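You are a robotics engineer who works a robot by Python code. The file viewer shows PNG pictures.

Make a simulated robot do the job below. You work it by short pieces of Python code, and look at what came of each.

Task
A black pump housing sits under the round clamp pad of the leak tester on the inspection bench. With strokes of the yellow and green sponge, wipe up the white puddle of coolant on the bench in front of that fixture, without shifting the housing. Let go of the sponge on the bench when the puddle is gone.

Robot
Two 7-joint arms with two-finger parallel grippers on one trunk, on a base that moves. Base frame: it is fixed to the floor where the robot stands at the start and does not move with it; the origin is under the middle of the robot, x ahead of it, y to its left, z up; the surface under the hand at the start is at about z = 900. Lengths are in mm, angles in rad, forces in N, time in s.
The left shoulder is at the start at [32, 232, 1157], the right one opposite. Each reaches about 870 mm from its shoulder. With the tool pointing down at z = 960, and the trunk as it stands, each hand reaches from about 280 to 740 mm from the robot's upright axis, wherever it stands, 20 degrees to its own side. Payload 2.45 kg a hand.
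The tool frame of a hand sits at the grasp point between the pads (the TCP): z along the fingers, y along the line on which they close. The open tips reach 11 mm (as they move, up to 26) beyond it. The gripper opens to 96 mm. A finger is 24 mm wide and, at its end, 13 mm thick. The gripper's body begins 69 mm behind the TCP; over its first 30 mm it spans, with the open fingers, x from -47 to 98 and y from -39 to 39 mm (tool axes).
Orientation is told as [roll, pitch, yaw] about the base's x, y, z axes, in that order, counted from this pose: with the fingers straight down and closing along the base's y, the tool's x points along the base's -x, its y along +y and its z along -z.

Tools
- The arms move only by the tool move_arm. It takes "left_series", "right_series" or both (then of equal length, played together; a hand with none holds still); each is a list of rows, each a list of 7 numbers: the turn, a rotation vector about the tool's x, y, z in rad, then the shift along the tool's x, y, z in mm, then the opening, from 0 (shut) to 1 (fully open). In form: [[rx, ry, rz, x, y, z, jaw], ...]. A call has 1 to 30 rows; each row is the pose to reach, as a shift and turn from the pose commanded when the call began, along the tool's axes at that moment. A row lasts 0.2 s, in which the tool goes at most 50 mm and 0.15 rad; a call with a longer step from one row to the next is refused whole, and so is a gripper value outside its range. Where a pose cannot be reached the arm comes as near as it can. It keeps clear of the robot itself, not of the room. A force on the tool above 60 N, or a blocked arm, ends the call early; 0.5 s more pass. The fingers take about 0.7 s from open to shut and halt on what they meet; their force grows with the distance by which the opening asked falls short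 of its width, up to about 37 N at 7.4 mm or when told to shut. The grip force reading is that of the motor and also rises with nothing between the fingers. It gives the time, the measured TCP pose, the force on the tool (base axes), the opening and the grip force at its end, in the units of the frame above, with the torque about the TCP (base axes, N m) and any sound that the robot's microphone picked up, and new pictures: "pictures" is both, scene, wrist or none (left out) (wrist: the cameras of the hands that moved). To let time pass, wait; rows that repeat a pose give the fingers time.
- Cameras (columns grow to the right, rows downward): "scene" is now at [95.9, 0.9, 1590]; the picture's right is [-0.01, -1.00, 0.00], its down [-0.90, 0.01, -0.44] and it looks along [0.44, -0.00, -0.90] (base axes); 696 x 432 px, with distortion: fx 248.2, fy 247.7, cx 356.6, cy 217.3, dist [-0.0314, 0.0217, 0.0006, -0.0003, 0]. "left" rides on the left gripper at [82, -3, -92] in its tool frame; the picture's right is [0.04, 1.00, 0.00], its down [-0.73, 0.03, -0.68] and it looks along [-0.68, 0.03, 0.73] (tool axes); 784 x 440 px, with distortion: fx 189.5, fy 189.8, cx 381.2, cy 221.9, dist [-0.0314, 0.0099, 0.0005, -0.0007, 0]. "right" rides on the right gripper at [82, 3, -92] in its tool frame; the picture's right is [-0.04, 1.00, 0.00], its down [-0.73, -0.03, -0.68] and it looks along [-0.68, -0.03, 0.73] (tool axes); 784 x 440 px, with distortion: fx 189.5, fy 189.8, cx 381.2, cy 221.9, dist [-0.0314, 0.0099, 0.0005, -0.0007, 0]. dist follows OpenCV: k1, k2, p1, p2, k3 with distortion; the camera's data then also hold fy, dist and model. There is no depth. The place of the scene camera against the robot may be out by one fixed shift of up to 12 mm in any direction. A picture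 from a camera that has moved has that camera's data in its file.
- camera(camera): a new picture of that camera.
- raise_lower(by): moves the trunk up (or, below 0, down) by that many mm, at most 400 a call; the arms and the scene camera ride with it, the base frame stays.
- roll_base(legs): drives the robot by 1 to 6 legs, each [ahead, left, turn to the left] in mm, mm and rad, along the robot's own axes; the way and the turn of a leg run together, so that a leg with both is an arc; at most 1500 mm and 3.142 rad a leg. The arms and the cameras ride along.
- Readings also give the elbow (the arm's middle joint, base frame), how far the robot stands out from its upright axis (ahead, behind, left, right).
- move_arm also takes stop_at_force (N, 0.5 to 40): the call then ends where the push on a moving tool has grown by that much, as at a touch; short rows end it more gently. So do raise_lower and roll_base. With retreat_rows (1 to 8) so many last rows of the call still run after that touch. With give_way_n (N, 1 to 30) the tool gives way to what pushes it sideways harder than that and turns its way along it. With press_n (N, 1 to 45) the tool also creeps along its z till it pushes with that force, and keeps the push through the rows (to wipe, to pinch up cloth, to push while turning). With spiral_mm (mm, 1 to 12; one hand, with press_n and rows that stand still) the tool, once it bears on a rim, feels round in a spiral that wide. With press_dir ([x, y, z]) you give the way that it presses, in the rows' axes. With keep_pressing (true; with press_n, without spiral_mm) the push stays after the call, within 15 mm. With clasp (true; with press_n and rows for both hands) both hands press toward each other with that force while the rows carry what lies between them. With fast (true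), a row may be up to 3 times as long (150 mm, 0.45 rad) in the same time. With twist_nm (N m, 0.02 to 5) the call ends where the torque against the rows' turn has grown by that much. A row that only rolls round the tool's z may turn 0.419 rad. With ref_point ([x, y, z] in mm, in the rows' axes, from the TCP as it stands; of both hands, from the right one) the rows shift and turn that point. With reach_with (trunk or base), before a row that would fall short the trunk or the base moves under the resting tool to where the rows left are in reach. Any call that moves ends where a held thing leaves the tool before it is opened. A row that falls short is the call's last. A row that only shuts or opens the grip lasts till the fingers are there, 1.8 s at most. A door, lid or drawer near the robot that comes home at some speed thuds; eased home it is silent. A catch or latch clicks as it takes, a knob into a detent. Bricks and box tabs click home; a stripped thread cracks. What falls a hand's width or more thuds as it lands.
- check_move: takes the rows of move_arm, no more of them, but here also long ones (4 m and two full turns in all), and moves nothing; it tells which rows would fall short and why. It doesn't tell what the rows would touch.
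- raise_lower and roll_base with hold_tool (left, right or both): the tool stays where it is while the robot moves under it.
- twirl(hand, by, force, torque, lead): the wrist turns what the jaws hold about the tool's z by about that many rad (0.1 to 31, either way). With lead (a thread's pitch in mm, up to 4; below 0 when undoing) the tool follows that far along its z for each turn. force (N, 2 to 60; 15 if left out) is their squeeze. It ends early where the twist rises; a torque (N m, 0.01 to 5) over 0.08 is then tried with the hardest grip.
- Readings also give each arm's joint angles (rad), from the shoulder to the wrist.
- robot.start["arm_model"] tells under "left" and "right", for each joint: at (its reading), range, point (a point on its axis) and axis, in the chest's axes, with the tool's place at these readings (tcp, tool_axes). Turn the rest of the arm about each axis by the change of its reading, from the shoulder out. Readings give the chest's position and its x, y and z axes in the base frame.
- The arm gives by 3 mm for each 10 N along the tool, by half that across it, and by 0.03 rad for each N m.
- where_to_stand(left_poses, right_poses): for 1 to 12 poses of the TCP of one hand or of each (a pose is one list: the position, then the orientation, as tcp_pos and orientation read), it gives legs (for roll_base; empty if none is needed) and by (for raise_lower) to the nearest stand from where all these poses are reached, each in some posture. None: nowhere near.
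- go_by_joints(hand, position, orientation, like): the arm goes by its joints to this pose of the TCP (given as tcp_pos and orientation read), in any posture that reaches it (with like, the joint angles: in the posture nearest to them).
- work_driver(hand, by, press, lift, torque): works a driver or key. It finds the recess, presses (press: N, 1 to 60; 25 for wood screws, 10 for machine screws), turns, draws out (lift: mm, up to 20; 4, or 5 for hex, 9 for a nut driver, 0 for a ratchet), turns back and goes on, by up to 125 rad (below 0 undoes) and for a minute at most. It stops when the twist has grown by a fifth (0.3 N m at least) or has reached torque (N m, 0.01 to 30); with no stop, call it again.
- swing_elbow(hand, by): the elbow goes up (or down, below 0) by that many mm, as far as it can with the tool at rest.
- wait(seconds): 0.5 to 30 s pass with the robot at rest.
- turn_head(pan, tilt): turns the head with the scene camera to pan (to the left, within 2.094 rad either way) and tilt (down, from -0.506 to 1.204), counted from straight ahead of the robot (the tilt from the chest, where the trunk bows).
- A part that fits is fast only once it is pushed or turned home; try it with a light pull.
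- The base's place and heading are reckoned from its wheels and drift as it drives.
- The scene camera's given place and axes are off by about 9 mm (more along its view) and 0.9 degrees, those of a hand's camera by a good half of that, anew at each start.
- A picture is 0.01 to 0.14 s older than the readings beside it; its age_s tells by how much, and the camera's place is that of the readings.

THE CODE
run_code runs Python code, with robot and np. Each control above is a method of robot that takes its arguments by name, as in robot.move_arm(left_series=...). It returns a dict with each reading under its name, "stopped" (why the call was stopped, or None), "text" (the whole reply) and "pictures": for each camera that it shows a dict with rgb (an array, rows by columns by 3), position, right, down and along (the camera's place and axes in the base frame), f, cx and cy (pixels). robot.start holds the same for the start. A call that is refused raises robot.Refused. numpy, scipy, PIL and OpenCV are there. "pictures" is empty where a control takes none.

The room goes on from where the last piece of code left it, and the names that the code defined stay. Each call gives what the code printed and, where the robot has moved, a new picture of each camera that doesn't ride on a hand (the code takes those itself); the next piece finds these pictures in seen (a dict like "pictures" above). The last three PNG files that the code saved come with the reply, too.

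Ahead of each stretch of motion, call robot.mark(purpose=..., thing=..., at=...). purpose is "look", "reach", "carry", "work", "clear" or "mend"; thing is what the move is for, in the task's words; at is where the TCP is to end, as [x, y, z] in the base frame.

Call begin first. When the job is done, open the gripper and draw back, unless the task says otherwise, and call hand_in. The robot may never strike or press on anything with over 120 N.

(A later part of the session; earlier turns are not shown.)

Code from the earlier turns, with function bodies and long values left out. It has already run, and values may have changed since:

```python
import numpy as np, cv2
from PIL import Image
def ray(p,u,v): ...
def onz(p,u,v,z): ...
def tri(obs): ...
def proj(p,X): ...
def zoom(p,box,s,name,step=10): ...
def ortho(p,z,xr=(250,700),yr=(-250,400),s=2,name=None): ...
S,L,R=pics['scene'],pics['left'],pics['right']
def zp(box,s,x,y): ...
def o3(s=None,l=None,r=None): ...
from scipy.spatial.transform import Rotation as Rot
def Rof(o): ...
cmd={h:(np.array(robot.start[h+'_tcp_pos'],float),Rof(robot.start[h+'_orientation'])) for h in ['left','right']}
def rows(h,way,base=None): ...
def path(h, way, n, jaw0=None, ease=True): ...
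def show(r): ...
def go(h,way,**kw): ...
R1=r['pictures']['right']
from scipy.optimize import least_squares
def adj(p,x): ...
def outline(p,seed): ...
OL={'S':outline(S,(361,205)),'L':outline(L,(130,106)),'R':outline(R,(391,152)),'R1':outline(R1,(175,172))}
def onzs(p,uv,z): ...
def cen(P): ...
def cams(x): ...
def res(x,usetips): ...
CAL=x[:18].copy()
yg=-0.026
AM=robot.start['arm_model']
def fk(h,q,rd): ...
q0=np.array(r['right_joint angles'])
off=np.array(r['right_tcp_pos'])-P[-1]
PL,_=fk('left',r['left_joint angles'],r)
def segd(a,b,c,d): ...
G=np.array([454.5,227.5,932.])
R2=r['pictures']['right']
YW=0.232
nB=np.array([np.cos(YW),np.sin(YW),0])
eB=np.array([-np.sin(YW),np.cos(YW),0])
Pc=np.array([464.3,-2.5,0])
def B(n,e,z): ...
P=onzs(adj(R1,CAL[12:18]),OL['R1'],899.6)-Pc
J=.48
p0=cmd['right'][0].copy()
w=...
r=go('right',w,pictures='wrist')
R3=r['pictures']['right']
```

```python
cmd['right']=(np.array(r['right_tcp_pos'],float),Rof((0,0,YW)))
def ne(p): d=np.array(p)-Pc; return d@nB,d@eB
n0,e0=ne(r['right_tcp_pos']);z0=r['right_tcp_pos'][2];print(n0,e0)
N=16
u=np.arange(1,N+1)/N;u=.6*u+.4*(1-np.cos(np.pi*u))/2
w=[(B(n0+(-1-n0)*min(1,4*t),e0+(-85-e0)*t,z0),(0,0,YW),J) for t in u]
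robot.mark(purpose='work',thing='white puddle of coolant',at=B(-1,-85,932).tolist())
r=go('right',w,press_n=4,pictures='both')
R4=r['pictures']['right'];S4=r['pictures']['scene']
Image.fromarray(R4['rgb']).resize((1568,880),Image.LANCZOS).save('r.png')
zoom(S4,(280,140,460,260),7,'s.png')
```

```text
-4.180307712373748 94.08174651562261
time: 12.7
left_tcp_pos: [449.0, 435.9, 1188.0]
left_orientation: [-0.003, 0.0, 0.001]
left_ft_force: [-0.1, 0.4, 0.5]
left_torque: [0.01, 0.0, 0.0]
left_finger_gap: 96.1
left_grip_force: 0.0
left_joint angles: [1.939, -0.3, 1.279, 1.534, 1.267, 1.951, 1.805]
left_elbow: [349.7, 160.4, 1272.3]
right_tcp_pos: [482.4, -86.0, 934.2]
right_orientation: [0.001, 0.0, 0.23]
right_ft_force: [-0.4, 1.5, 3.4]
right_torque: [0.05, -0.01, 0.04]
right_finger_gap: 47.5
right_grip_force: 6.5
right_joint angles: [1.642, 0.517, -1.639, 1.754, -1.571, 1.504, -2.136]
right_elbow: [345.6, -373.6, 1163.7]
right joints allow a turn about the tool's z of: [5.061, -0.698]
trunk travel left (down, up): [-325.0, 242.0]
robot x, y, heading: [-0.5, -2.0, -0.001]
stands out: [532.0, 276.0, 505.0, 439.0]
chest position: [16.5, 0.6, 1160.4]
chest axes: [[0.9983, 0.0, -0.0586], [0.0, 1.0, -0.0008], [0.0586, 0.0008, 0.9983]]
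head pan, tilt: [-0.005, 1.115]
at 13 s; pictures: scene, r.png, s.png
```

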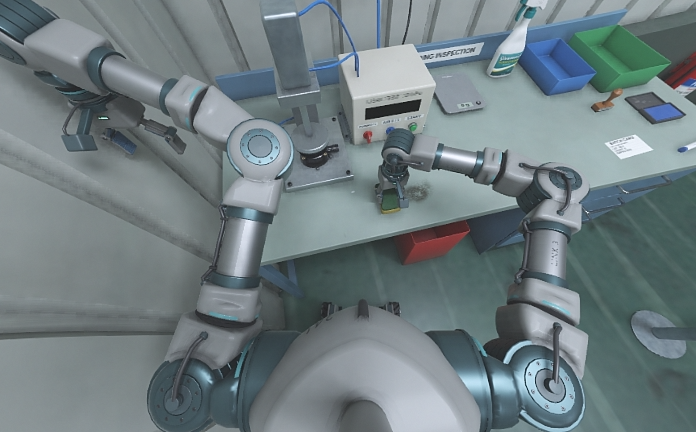

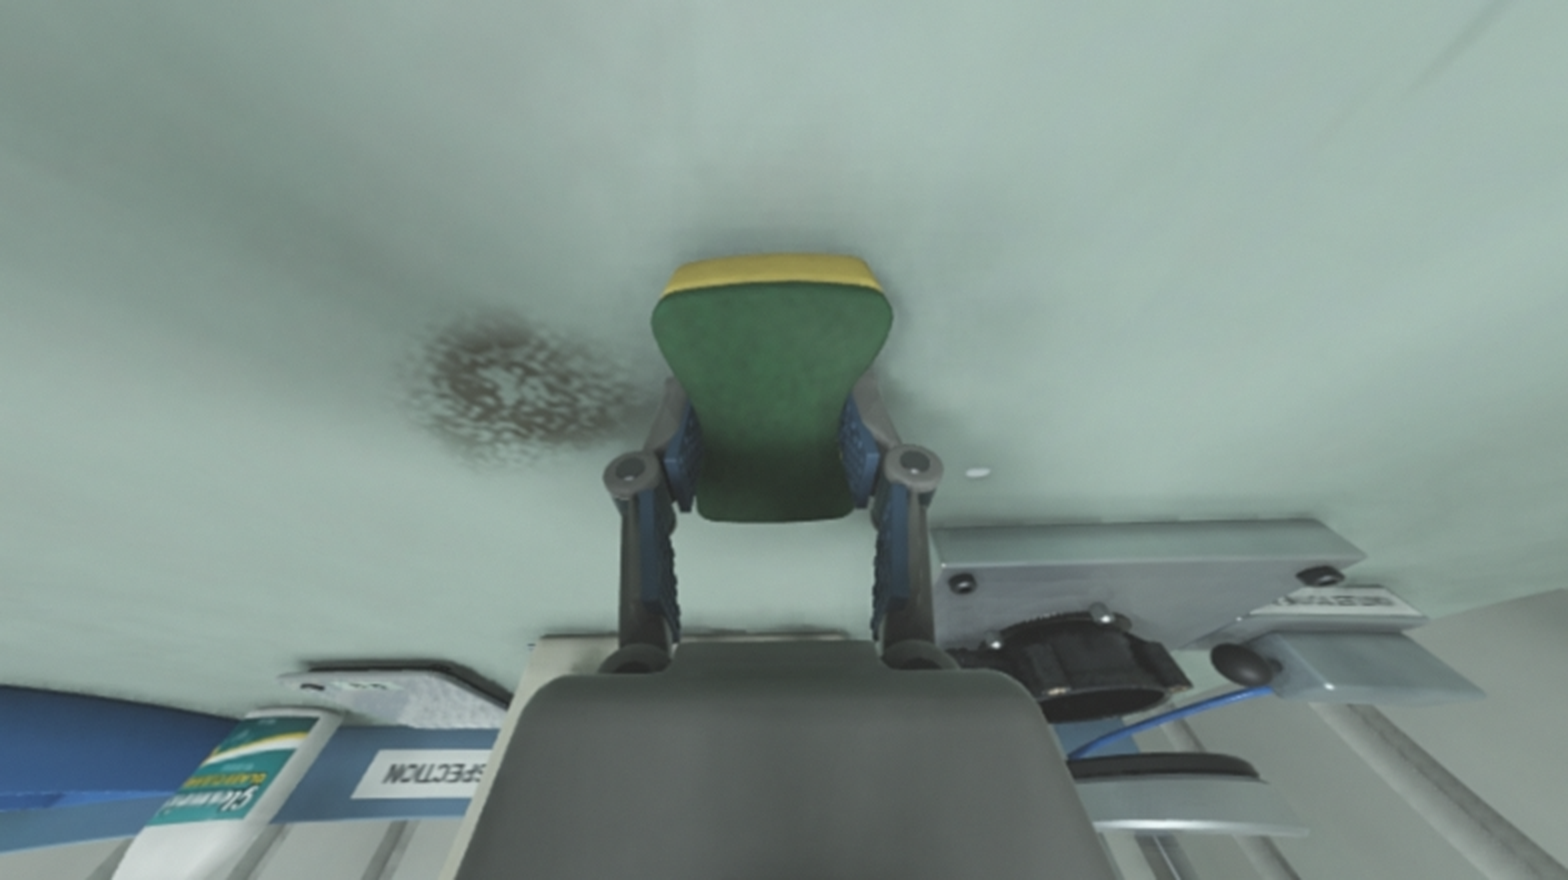

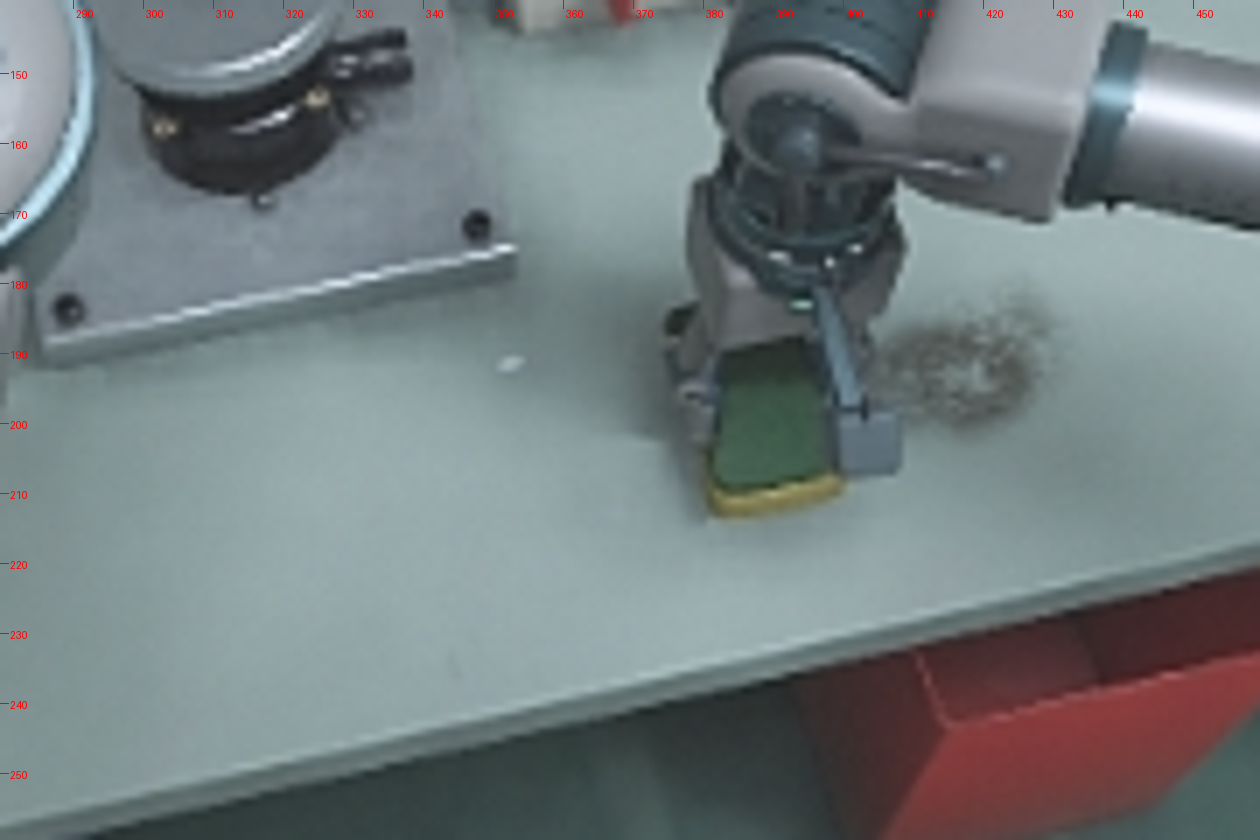

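```python
Rc=adj(R4,CAL[12:18]);Sc=adj(S4,CAL[0:6])
print('drop',ne(onz(Rc,977/2-.5,472/2-.5,900)),ne(onz(Sc,*zp((280,140),7,510,363),900)))
print('plate foot',ne(onz(Rc,935/2,530/2,900)),ne(onz(Rc,1315/2,518/2,900)))
print('sponge far top',ne(onz(Rc,775/2,521/2,929)),'near top',ne(onz(Rc,775/2,283/2,929)),'near bottom',ne(onz(Rc,775/2,253/2,900)),'tcp',ne(r['right_tcp_pos']))
o=ortho(Rc,900,xr=(360,580),yr=(-170,150),s=4,name='o.png')
g=o.astype(float);g=np.clip((g-cv2.GaussianBlur(g,(0,0),40))*6+128,0,255).astype(np.uint8);Image.fromarray(g).save('o2.png')
```

```text
drop (np.float64(52.08440222270536), np.float64(13.963884222248941)) (np.float64(54.242179820286104), np.float64(15.056893118555896))
plate foot (np.float64(100.94604319637862), np.float64(7.4070494884840885)) (np.float64(97.9684984282477), np.float64(219.06612340238487))
sponge far top (np.float64(48.27331155577565), np.float64(-84.1488241761785)) near top (np.float64(-50.32984945121637), np.float64(-82.7381667299545)) near bottom (np.float64(-49.077304237220204), np.float64(-82.0227888838666)) tcp (np.float64(-1.583613600483504), np.float64(-85.42454078287084))
at 13 s; pictures: o.png, o2.png
```

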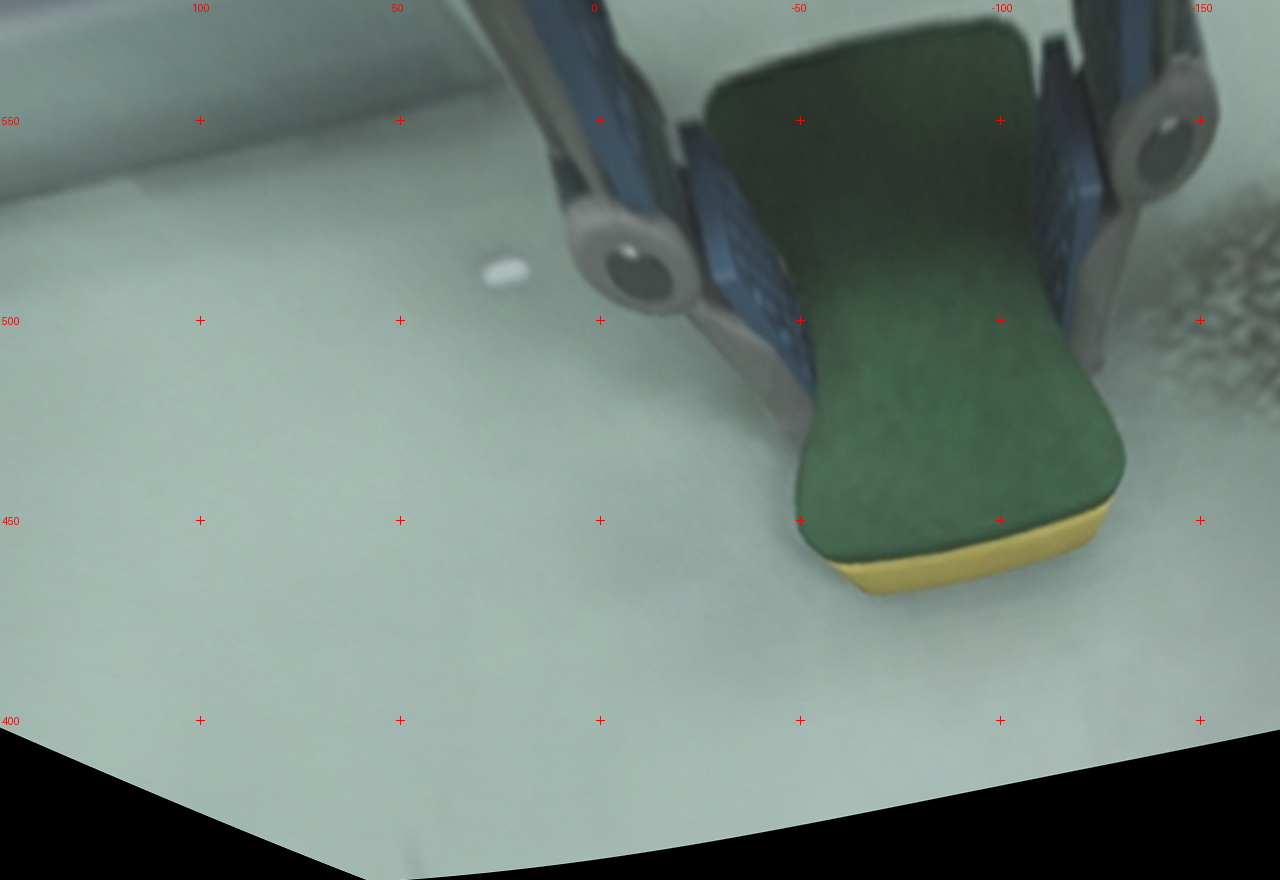

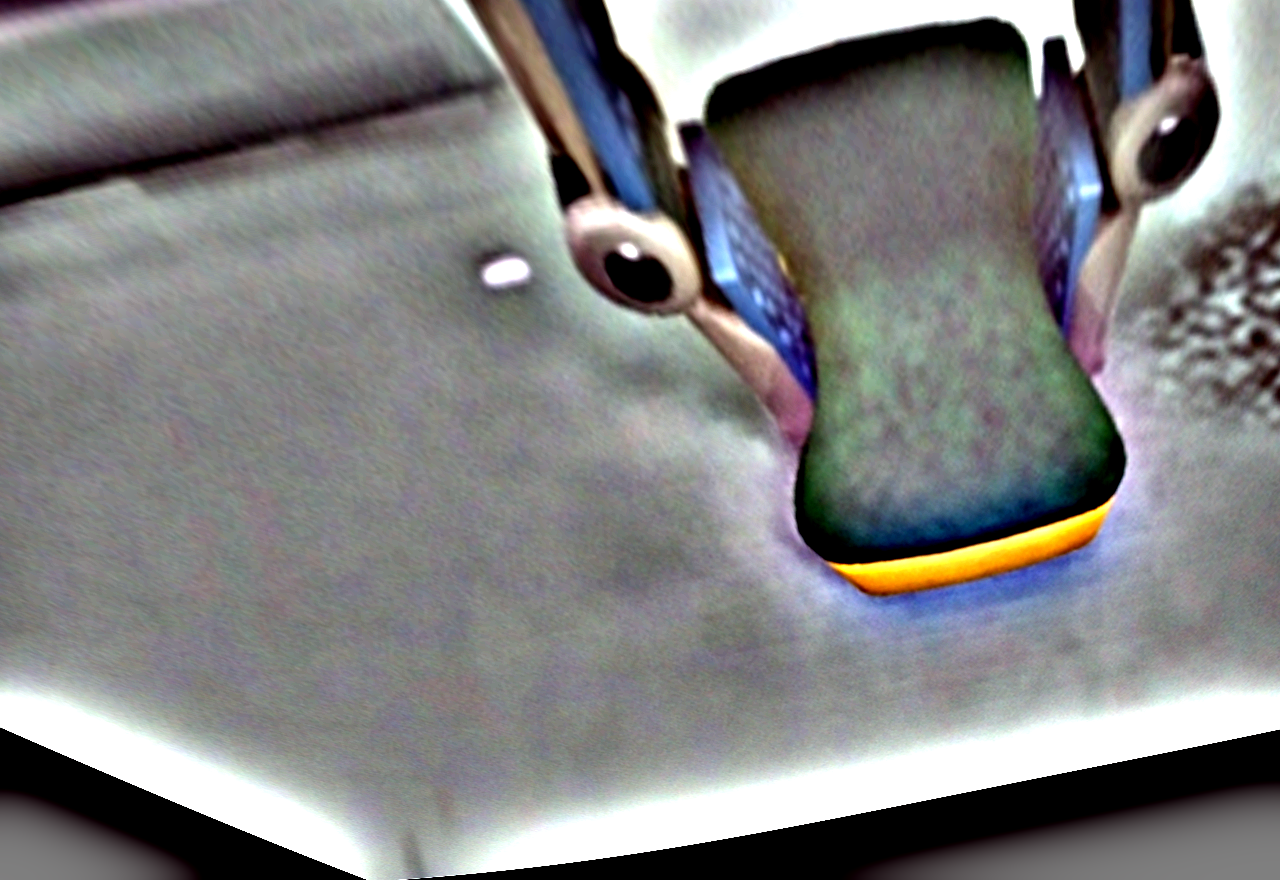

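```python
cmd['right']=(np.array(r['right_tcp_pos'],float),Rof((0,0,YW)))
n0,e0=ne(r['right_tcp_pos']);z0=r['right_tcp_pos'][2]
N=15
u=np.arange(1,N+1)/N;u=.6*u+.4*(1-np.cos(np.pi*u))/2
w=[(B(n0+(24-n0)*np.sin(np.pi/2*min(1,t/.3)),e0+(85-e0)*t,z0),(0,0,YW),J) for t in u]
robot.mark(purpose='work',thing='white puddle of coolant',at=B(24,85,934).tolist())
r=go('right',w,press_n=4,pictures='both')
R5=r['pictures']['right'];S5=r['pictures']['scene']
Image.fromarray(R5['rgb']).resize((1568,880),Image.LANCZOS).save('r.png')
zoom(S5,(280,140,460,260),7,'s.png')
o=ortho(adj(R5,CAL[12:18]),900,xr=(360,600),yr=(-200,150),s=4,name='o.png')
```

```text
time: 16.2
left_tcp_pos: [449.1, 435.8, 1188.0]
left_orientation: [-0.003, 0.0, 0.001]
left_ft_force: [-0.5, -0.2, -0.3]
left_torque: [-0.02, 0.01, 0.03]
left_finger_gap: 96.1
left_grip_force: 0.0
left_joint angles: [1.939, -0.3, 1.279, 1.534, 1.267, 1.951, 1.805]
left_elbow: [349.7, 160.4, 1272.3]
right_tcp_pos: [469.6, 84.6, 933.3]
right_orientation: [-0.006, 0.0, 0.23]
right_ft_force: [-0.4, -1.9, 4.7]
right_torque: [-0.07, 0.0, 0.02]
right_finger_gap: 47.5
right_grip_force: 6.8
right_joint angles: [1.625, 0.054, -1.621, 1.44, -1.569, 1.524, -1.986]
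right_elbow: [375.6, -221.7, 1157.0]
right joints allow a turn about the tool's z of: [4.887, -0.873]
trunk travel left (down, up): [-325.0, 242.0]
robot x, y, heading: [-0.5, -2.0, -0.001]
stands out: [519.0, 276.0, 505.0, 295.0]
chest position: [16.6, 0.6, 1160.4]
chest axes: [[0.9983, -0.0001, -0.0587], [0.0, 1.0, -0.0008], [0.0587, 0.0008, 0.9983]]
head pan, tilt: [-0.005, 1.115]
at 16 s; pictures: scene, r.png, s.png, o.png
```

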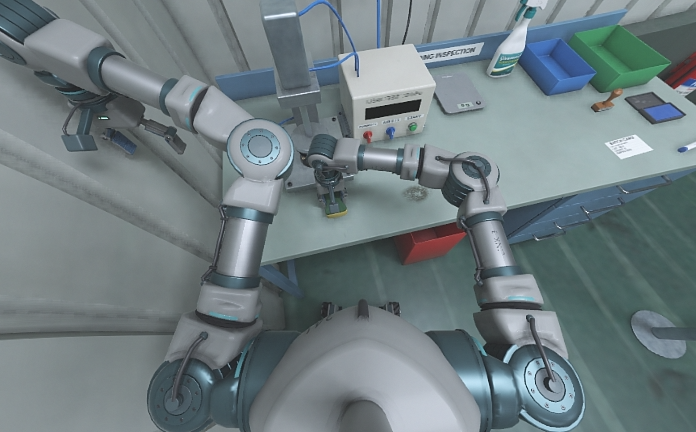

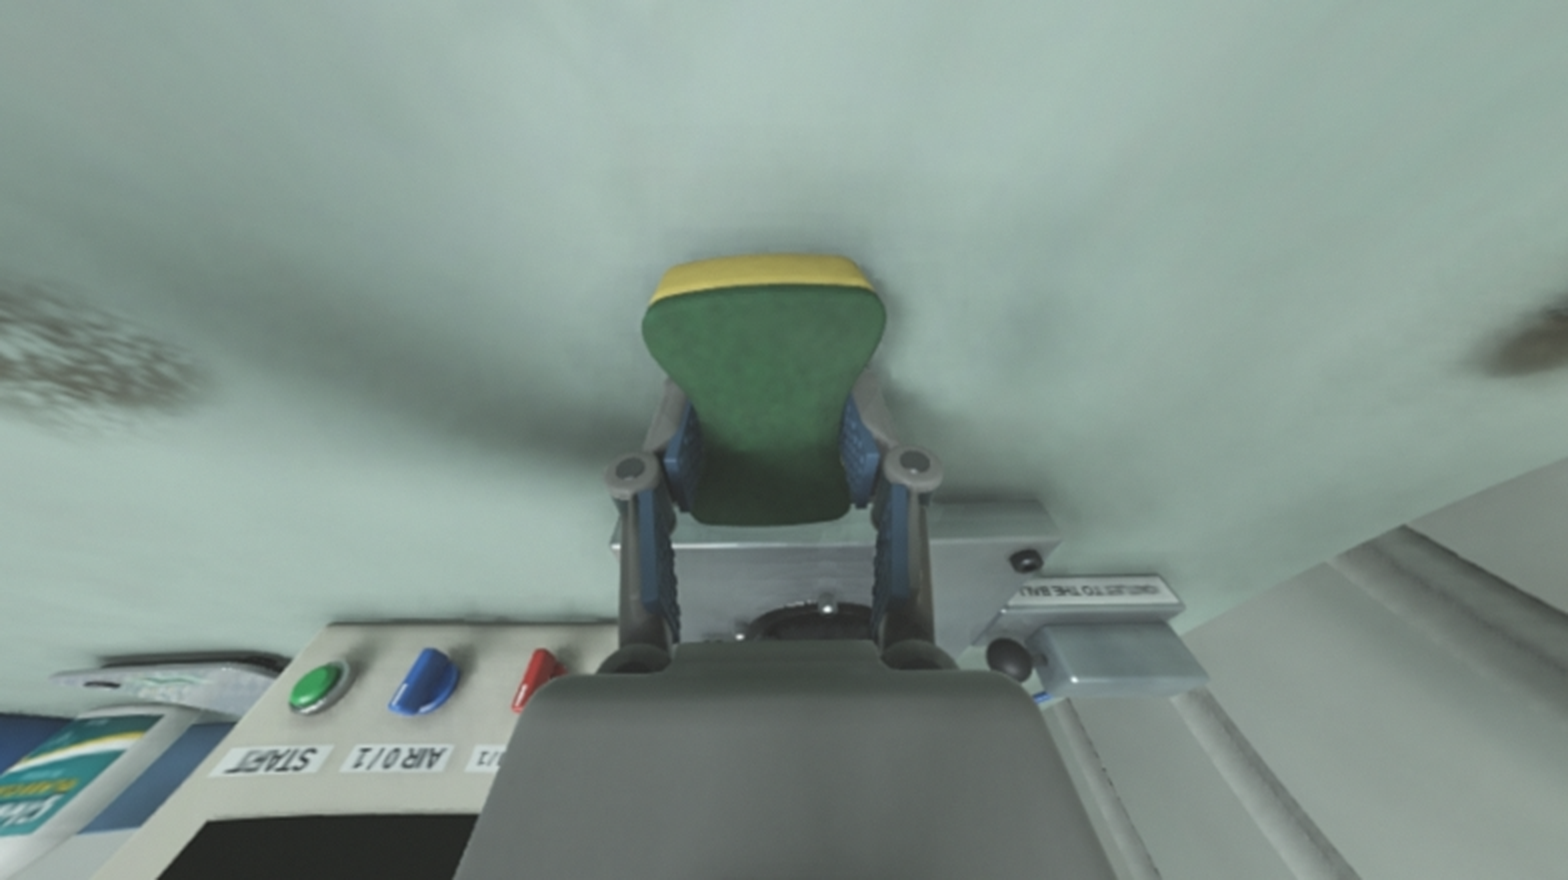

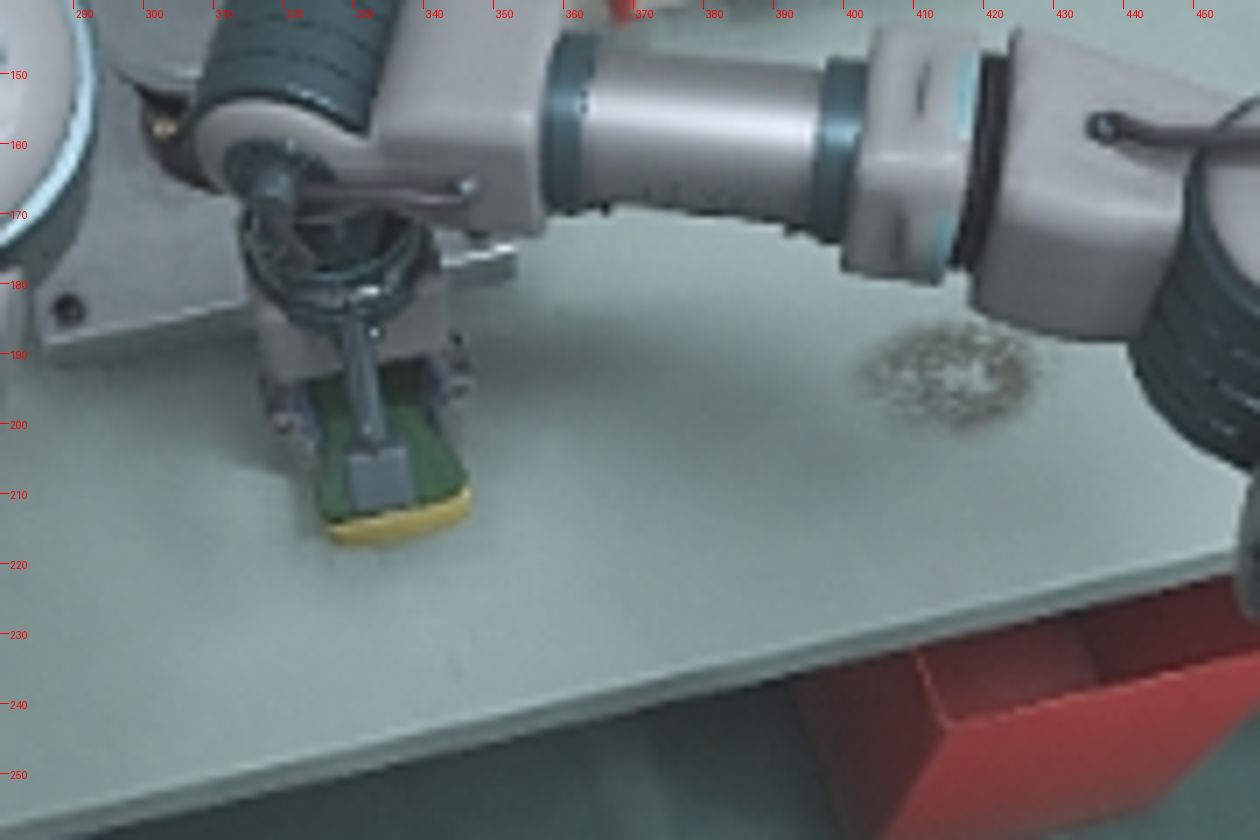

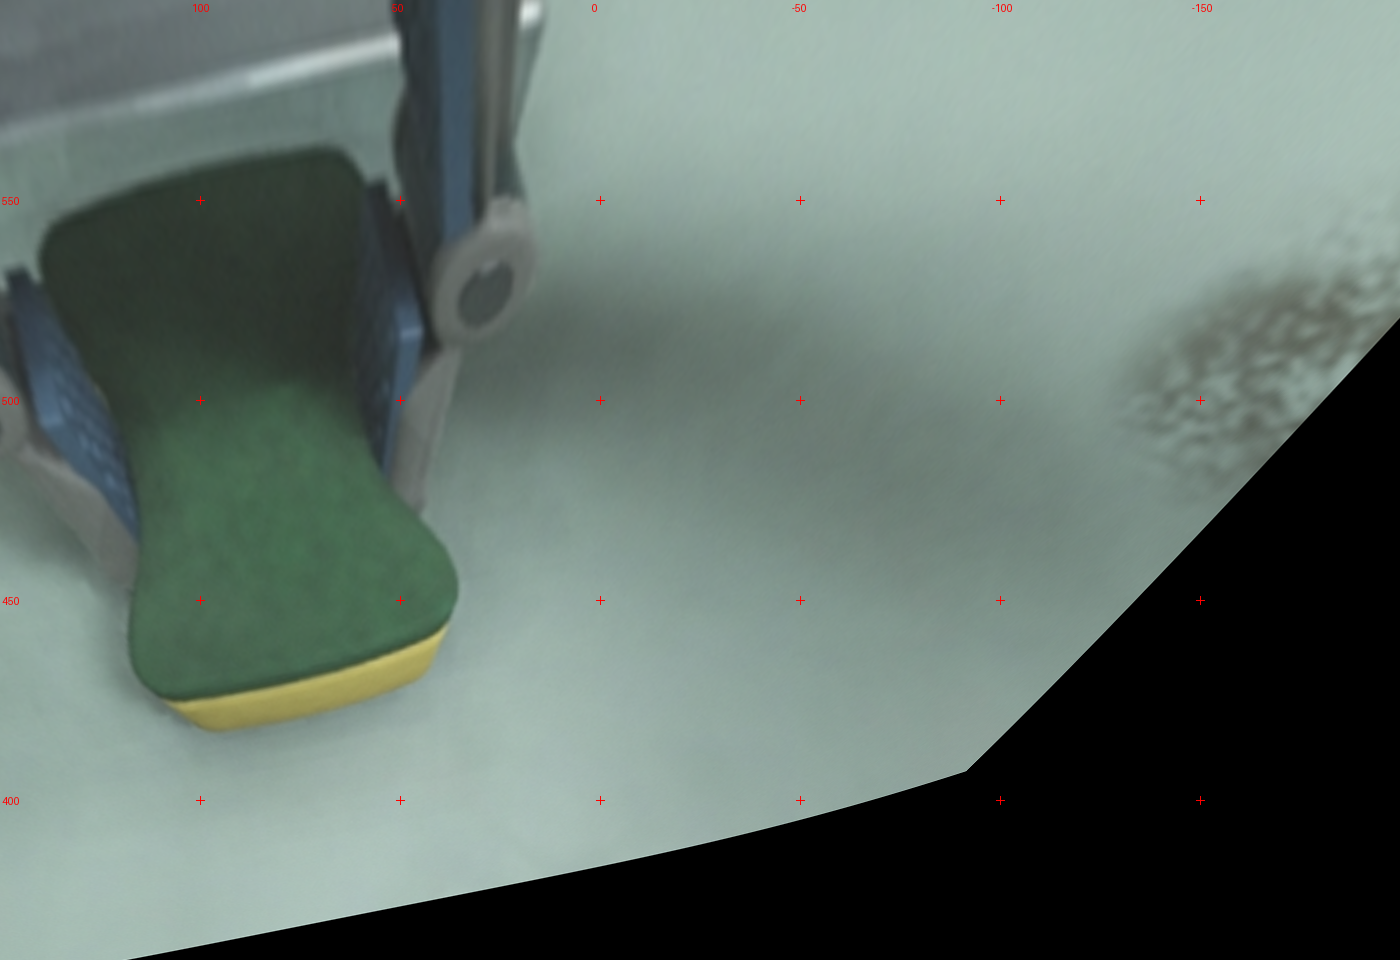

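```python
cmd['right']=(np.array(r['right_tcp_pos'],float),Rof((0,0,YW)))
D=np.array([443,213,934.5]);yd=0.03
w=path('right',[((465,93,950),YW-.01,J),((452,150,958),.13,J),((444,203,951),yd+.01,J),(D,yd,J)],8)
print(np.round([x[0] for x in w]))
c=robot.check_move(right_series=rows('right',w));print(c['text'])
assert c['text'].startswith('every row')
robot.mark(purpose='carry',thing='yellow and green sponge',at=D.tolist())
r=go('right',w,pictures='both')
R6=r['pictures']['right'];S6=r['pictures']['scene'];L6=robot.camera(camera='left')['pictures']['left']
Image.fromarray(R6['rgb']).resize((1568,880),Image.LANCZOS).save('r.png')
zoom(S6,(260,140,460,260),7,'s.png')
zoom(L6,(0,30,340,230),4,'l.png')
```

```text
[[467.  88. 943.]
 [462. 100. 953.]
 [457. 122. 956.]
 [452. 148. 958.]
 [448. 173. 957.]
 [445. 195. 953.]
 [443. 209. 944.]
 [443. 213. 934.]]
every row is in reach
time: 18.1
left_tcp_pos: [448.9, 435.5, 1188.3]
left_orientation: [-0.003, 0.0, 0.001]
left_ft_force: [-1.1, 0.2, 0.0]
left_torque: [-0.01, 0.01, 0.03]
left_finger_gap: 96.1
left_grip_force: 0.0
left_joint angles: [1.939, -0.305, 1.278, 1.536, 1.265, 1.951, 1.806]
left_elbow: [350.3, 156.9, 1271.3]
right_tcp_pos: [441.5, 215.4, 935.7]
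right_orientation: [-0.005, 0.003, 0.032]
right_ft_force: [0.1, -1.3, 3.4]
right_torque: [-0.01, -0.03, 0.01]
right_finger_gap: 47.5
right_grip_force: 6.6
right_joint angles: [1.621, -0.335, -1.618, 1.035, -1.552, 1.531, -1.803]
right_elbow: [342.9, -90.9, 1158.3]
right joints allow a turn about the tool's z of: [4.712, -1.047]
trunk travel left (down, up): [-325.0, 242.0]
robot x, y, heading: [-0.5, -2.1, -0.001]
stands out: [497.0, 276.0, 505.0, 301.0]
chest position: [15.4, 2.2, 1160.6]
chest axes: [[0.9983, -0.0001, -0.0585], [0.0, 1.0, -0.002], [0.0585, 0.002, 0.9983]]
head pan, tilt: [-0.007, 1.115]
at 18 s; pictures: scene, r.png, s.png, l.png
```

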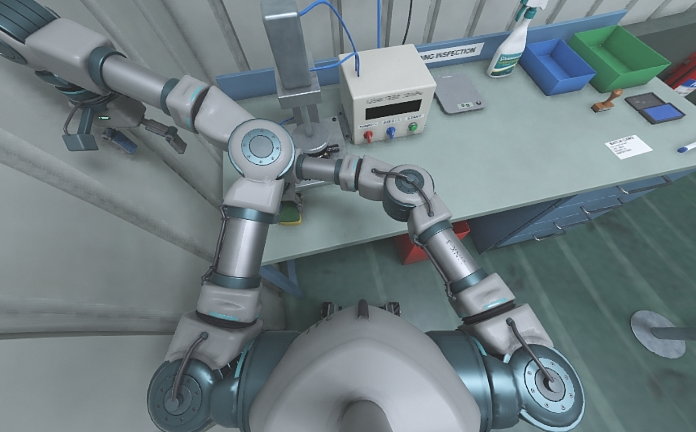

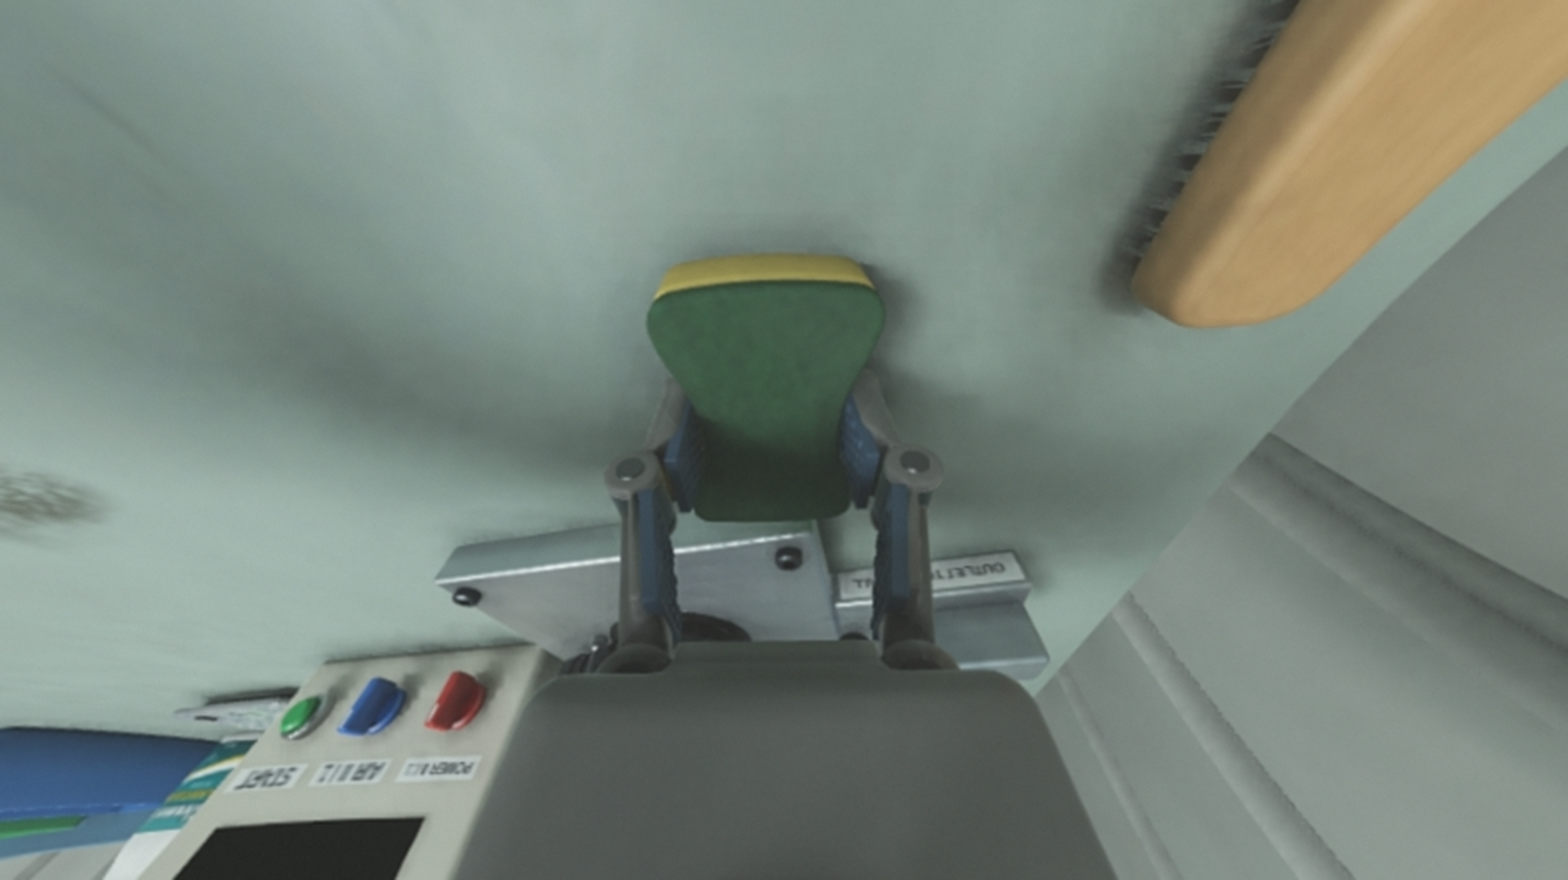

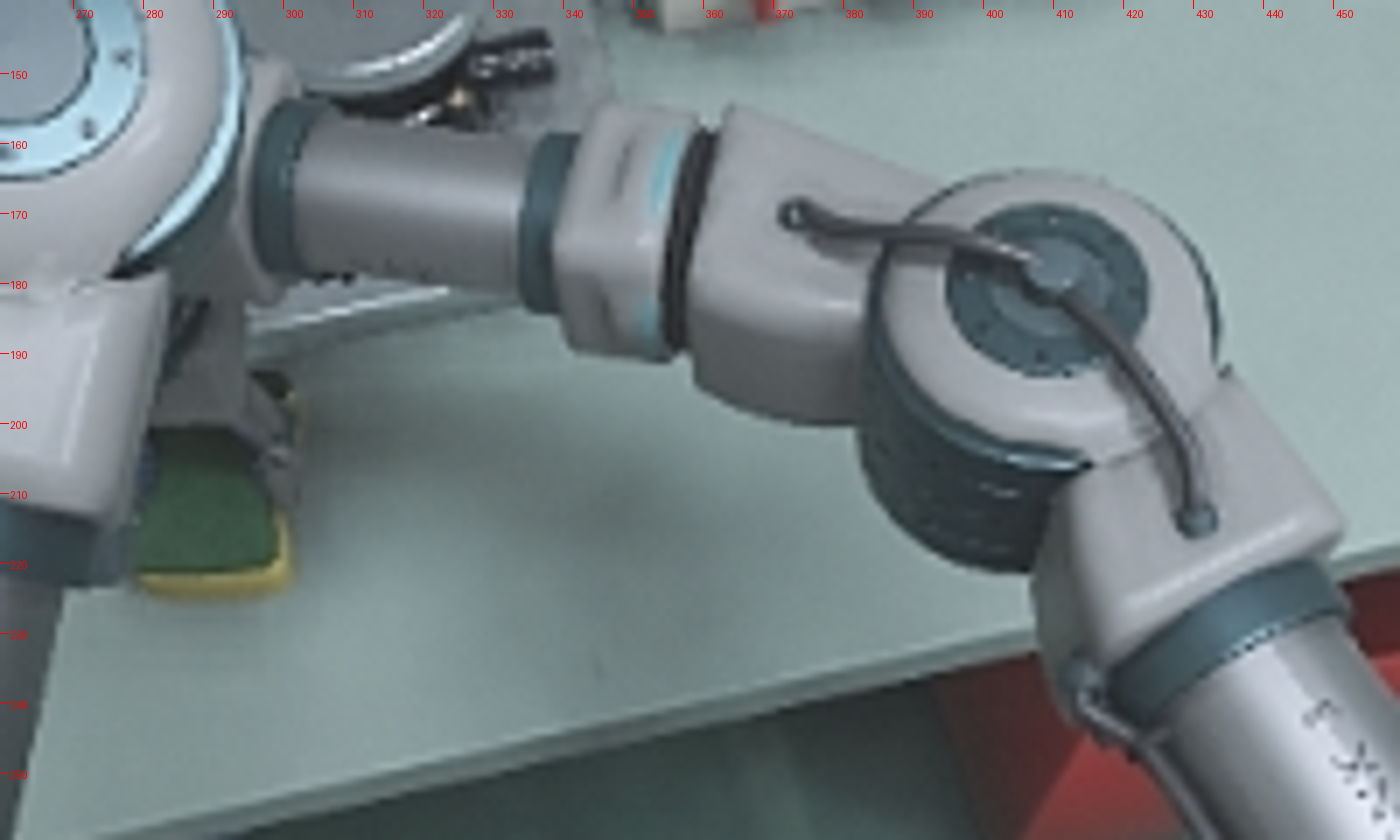

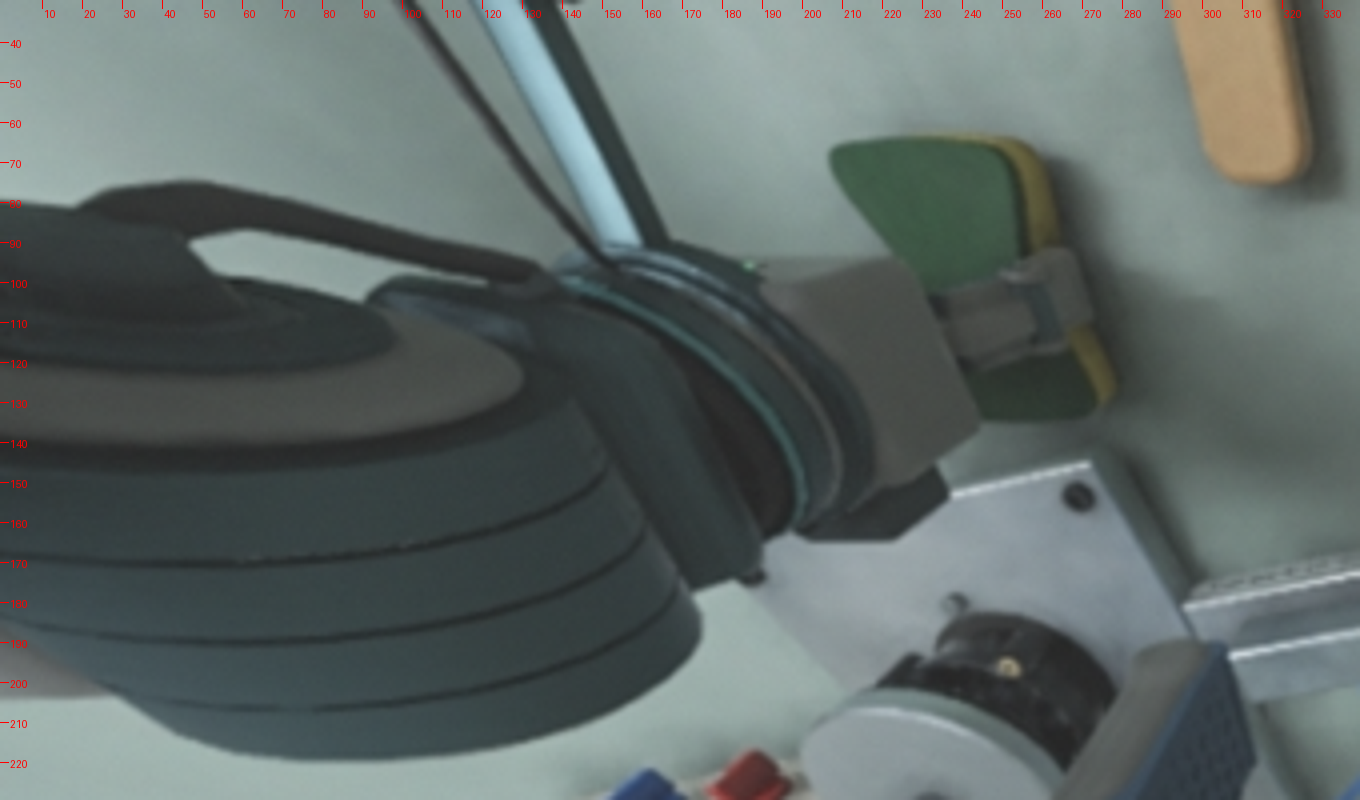

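```python
outs=[]
for p in (R4,R5,R6):
    o=ortho(adj(p,CAL[12:18]),900,xr=(370,580),yr=(-160,170),s=2)
    m=cv2.medianBlur(o,41).astype(float)
    g=np.clip((cv2.GaussianBlur(o.astype(float),(0,0),1.2)-m)*8+128,0,255).astype(np.uint8)
    outs.append(np.hstack([o,g]))
Image.fromarray(np.vstack(outs)).save('o.png')
```

```text
at 18 s; pictures: o.png
```

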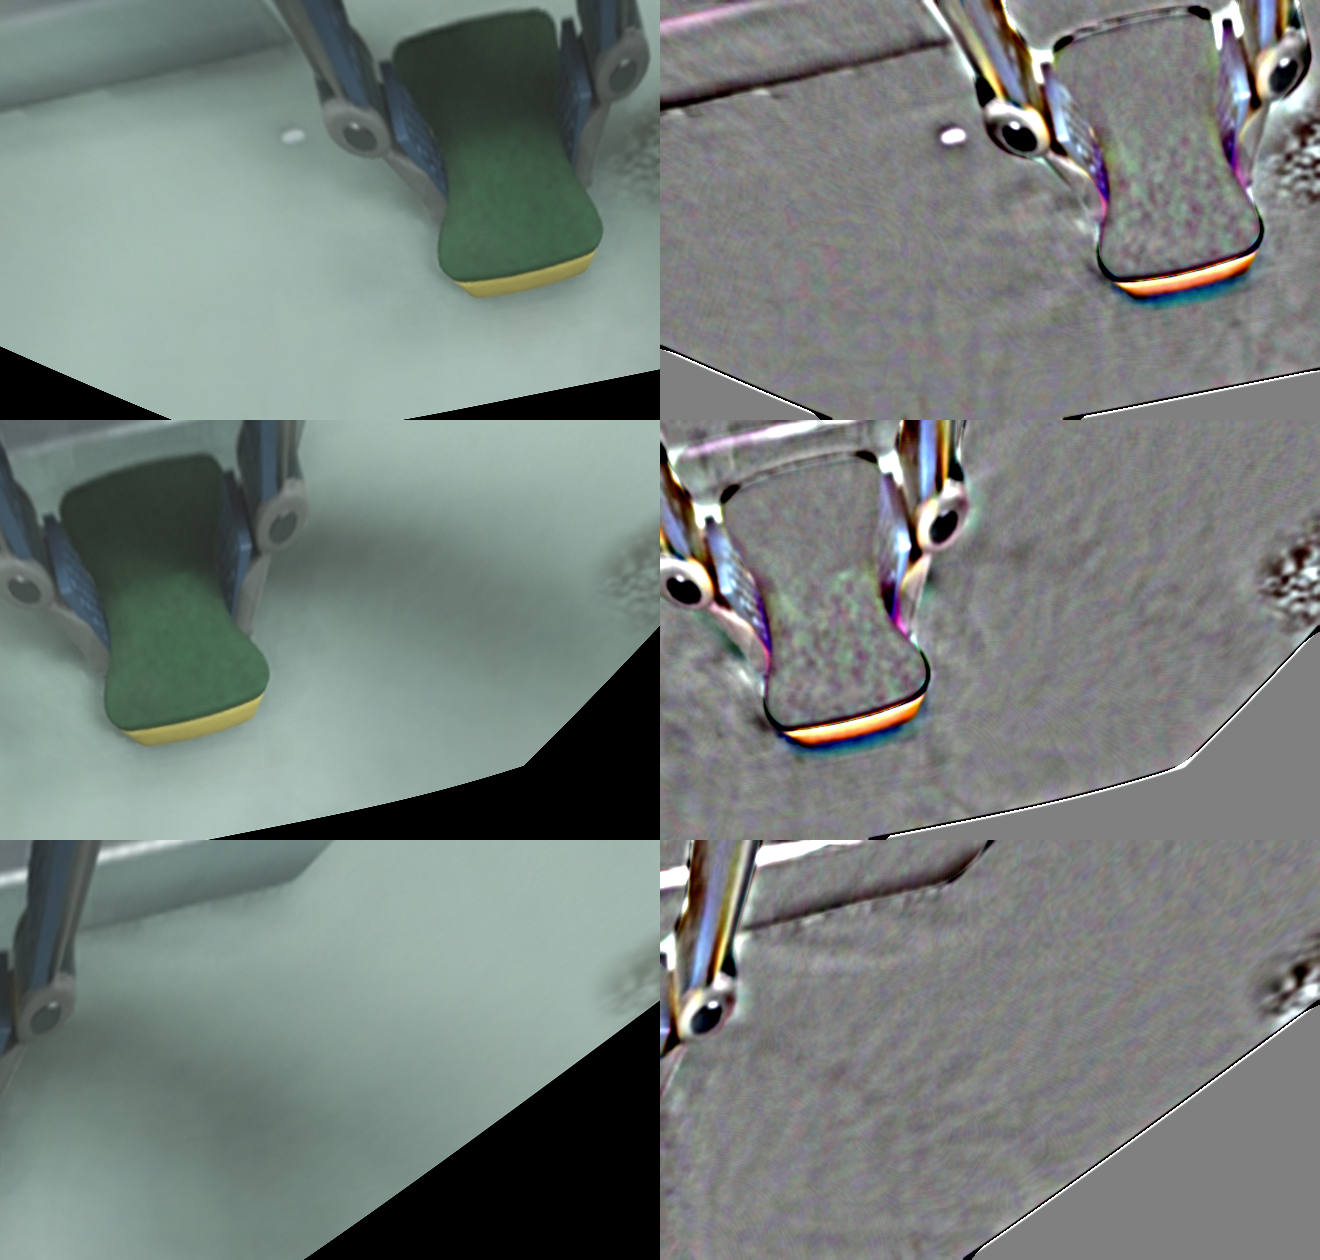

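```python
E=(420,-70,1080)
w=[(D,(0,0,yd),.92)]+path('right',[((443,212,965),yd,1),((446,170,990),yd,1),((446,65,1008),0.01,1),((432,-20,1045),0,1),(E,0,1)],12,jaw0=.92)
print(np.round([x[0] for x in w]))
c=robot.check_move(right_series=rows('right',w));print(c['text'])
assert c['text'].startswith('every row')
robot.mark(purpose='clear',thing='yellow and green sponge',at=list(E))
r=go('right',w,pictures='both')
R7=r['pictures']['right'];S7=r['pictures']['scene'];L7=robot.camera(camera='left')['pictures']['left']
Image.fromarray(R7['rgb']).resize((1568,880),Image.LANCZOS).save('r.png')
def pair(a,b,box,s,name):
    ims=[np.array(Image.fromarray(p['rgb']).crop(box).resize(((box[2]-box[0])*s,(box[3]-box[1])*s),Image.BICUBIC)) for p in (a,b)]
    Image.fromarray(np.hstack(ims)).save(name)
pair(S,S7,(260,110,400,250),5,'s.png');pair(L,L7,(70,20,360,260),3,'l.png')
```

```text
[[ 443.  213.  934.]
 [ 443.  213.  948.]
 [ 443.  210.  969.]
 [ 445.  187.  984.]
 [ 446.  156.  994.]
 [ 446.  119.  999.]
 [ 446.   80. 1005.]
 [ 445.   43. 1015.]
 [ 438.    9. 1029.]
 [ 432.  -19. 1045.]
 [ 427.  -43. 1059.]
 [ 423.  -59. 1072.]
 [ 420.  -70. 1080.]]
every row is in reach
time: 22.2
left_tcp_pos: [449.9, 434.4, 1189.2]
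left_orientation: [-0.003, 0.0, 0.001]
left_ft_force: [0.0, 0.0, -0.7]
left_torque: [-0.04, 0.01, 0.01]
left_finger_gap: 96.1
left_grip_force: 0.1
left_joint angles: [1.939, -0.3, 1.279, 1.534, 1.267, 1.951, 1.805]
left_elbow: [351.3, 159.5, 1270.4]
right_tcp_pos: [419.0, -68.9, 1079.0]
right_orientation: [0.0, -0.001, -0.005]
right_ft_force: [-0.8, -0.9, 0.2]
right_torque: [-0.01, 0.04, 0.04]
right_finger_gap: 96.1
right_grip_force: 0.0
right_joint angles: [1.815, 0.506, -1.412, 1.895, -1.335, 1.751, -1.714]
right_elbow: [339.8, -372.6, 1225.9]
right joints allow a turn about the tool's z of: [5.411, -1.222]
trunk travel left (down, up): [-325.0, 242.0]
robot x, y, heading: [-0.5, -2.0, -0.001]
stands out: [497.0, 276.0, 505.0, 437.0]
chest position: [17.0, -0.4, 1160.7]
chest axes: [[0.9983, -0.0001, -0.0589], [0.0, 1.0, -0.0004], [0.0589, 0.0004, 0.9983]]
head pan, tilt: [-0.005, 1.115]
at 22 s; pictures: scene, r.png, s.png, l.png
```

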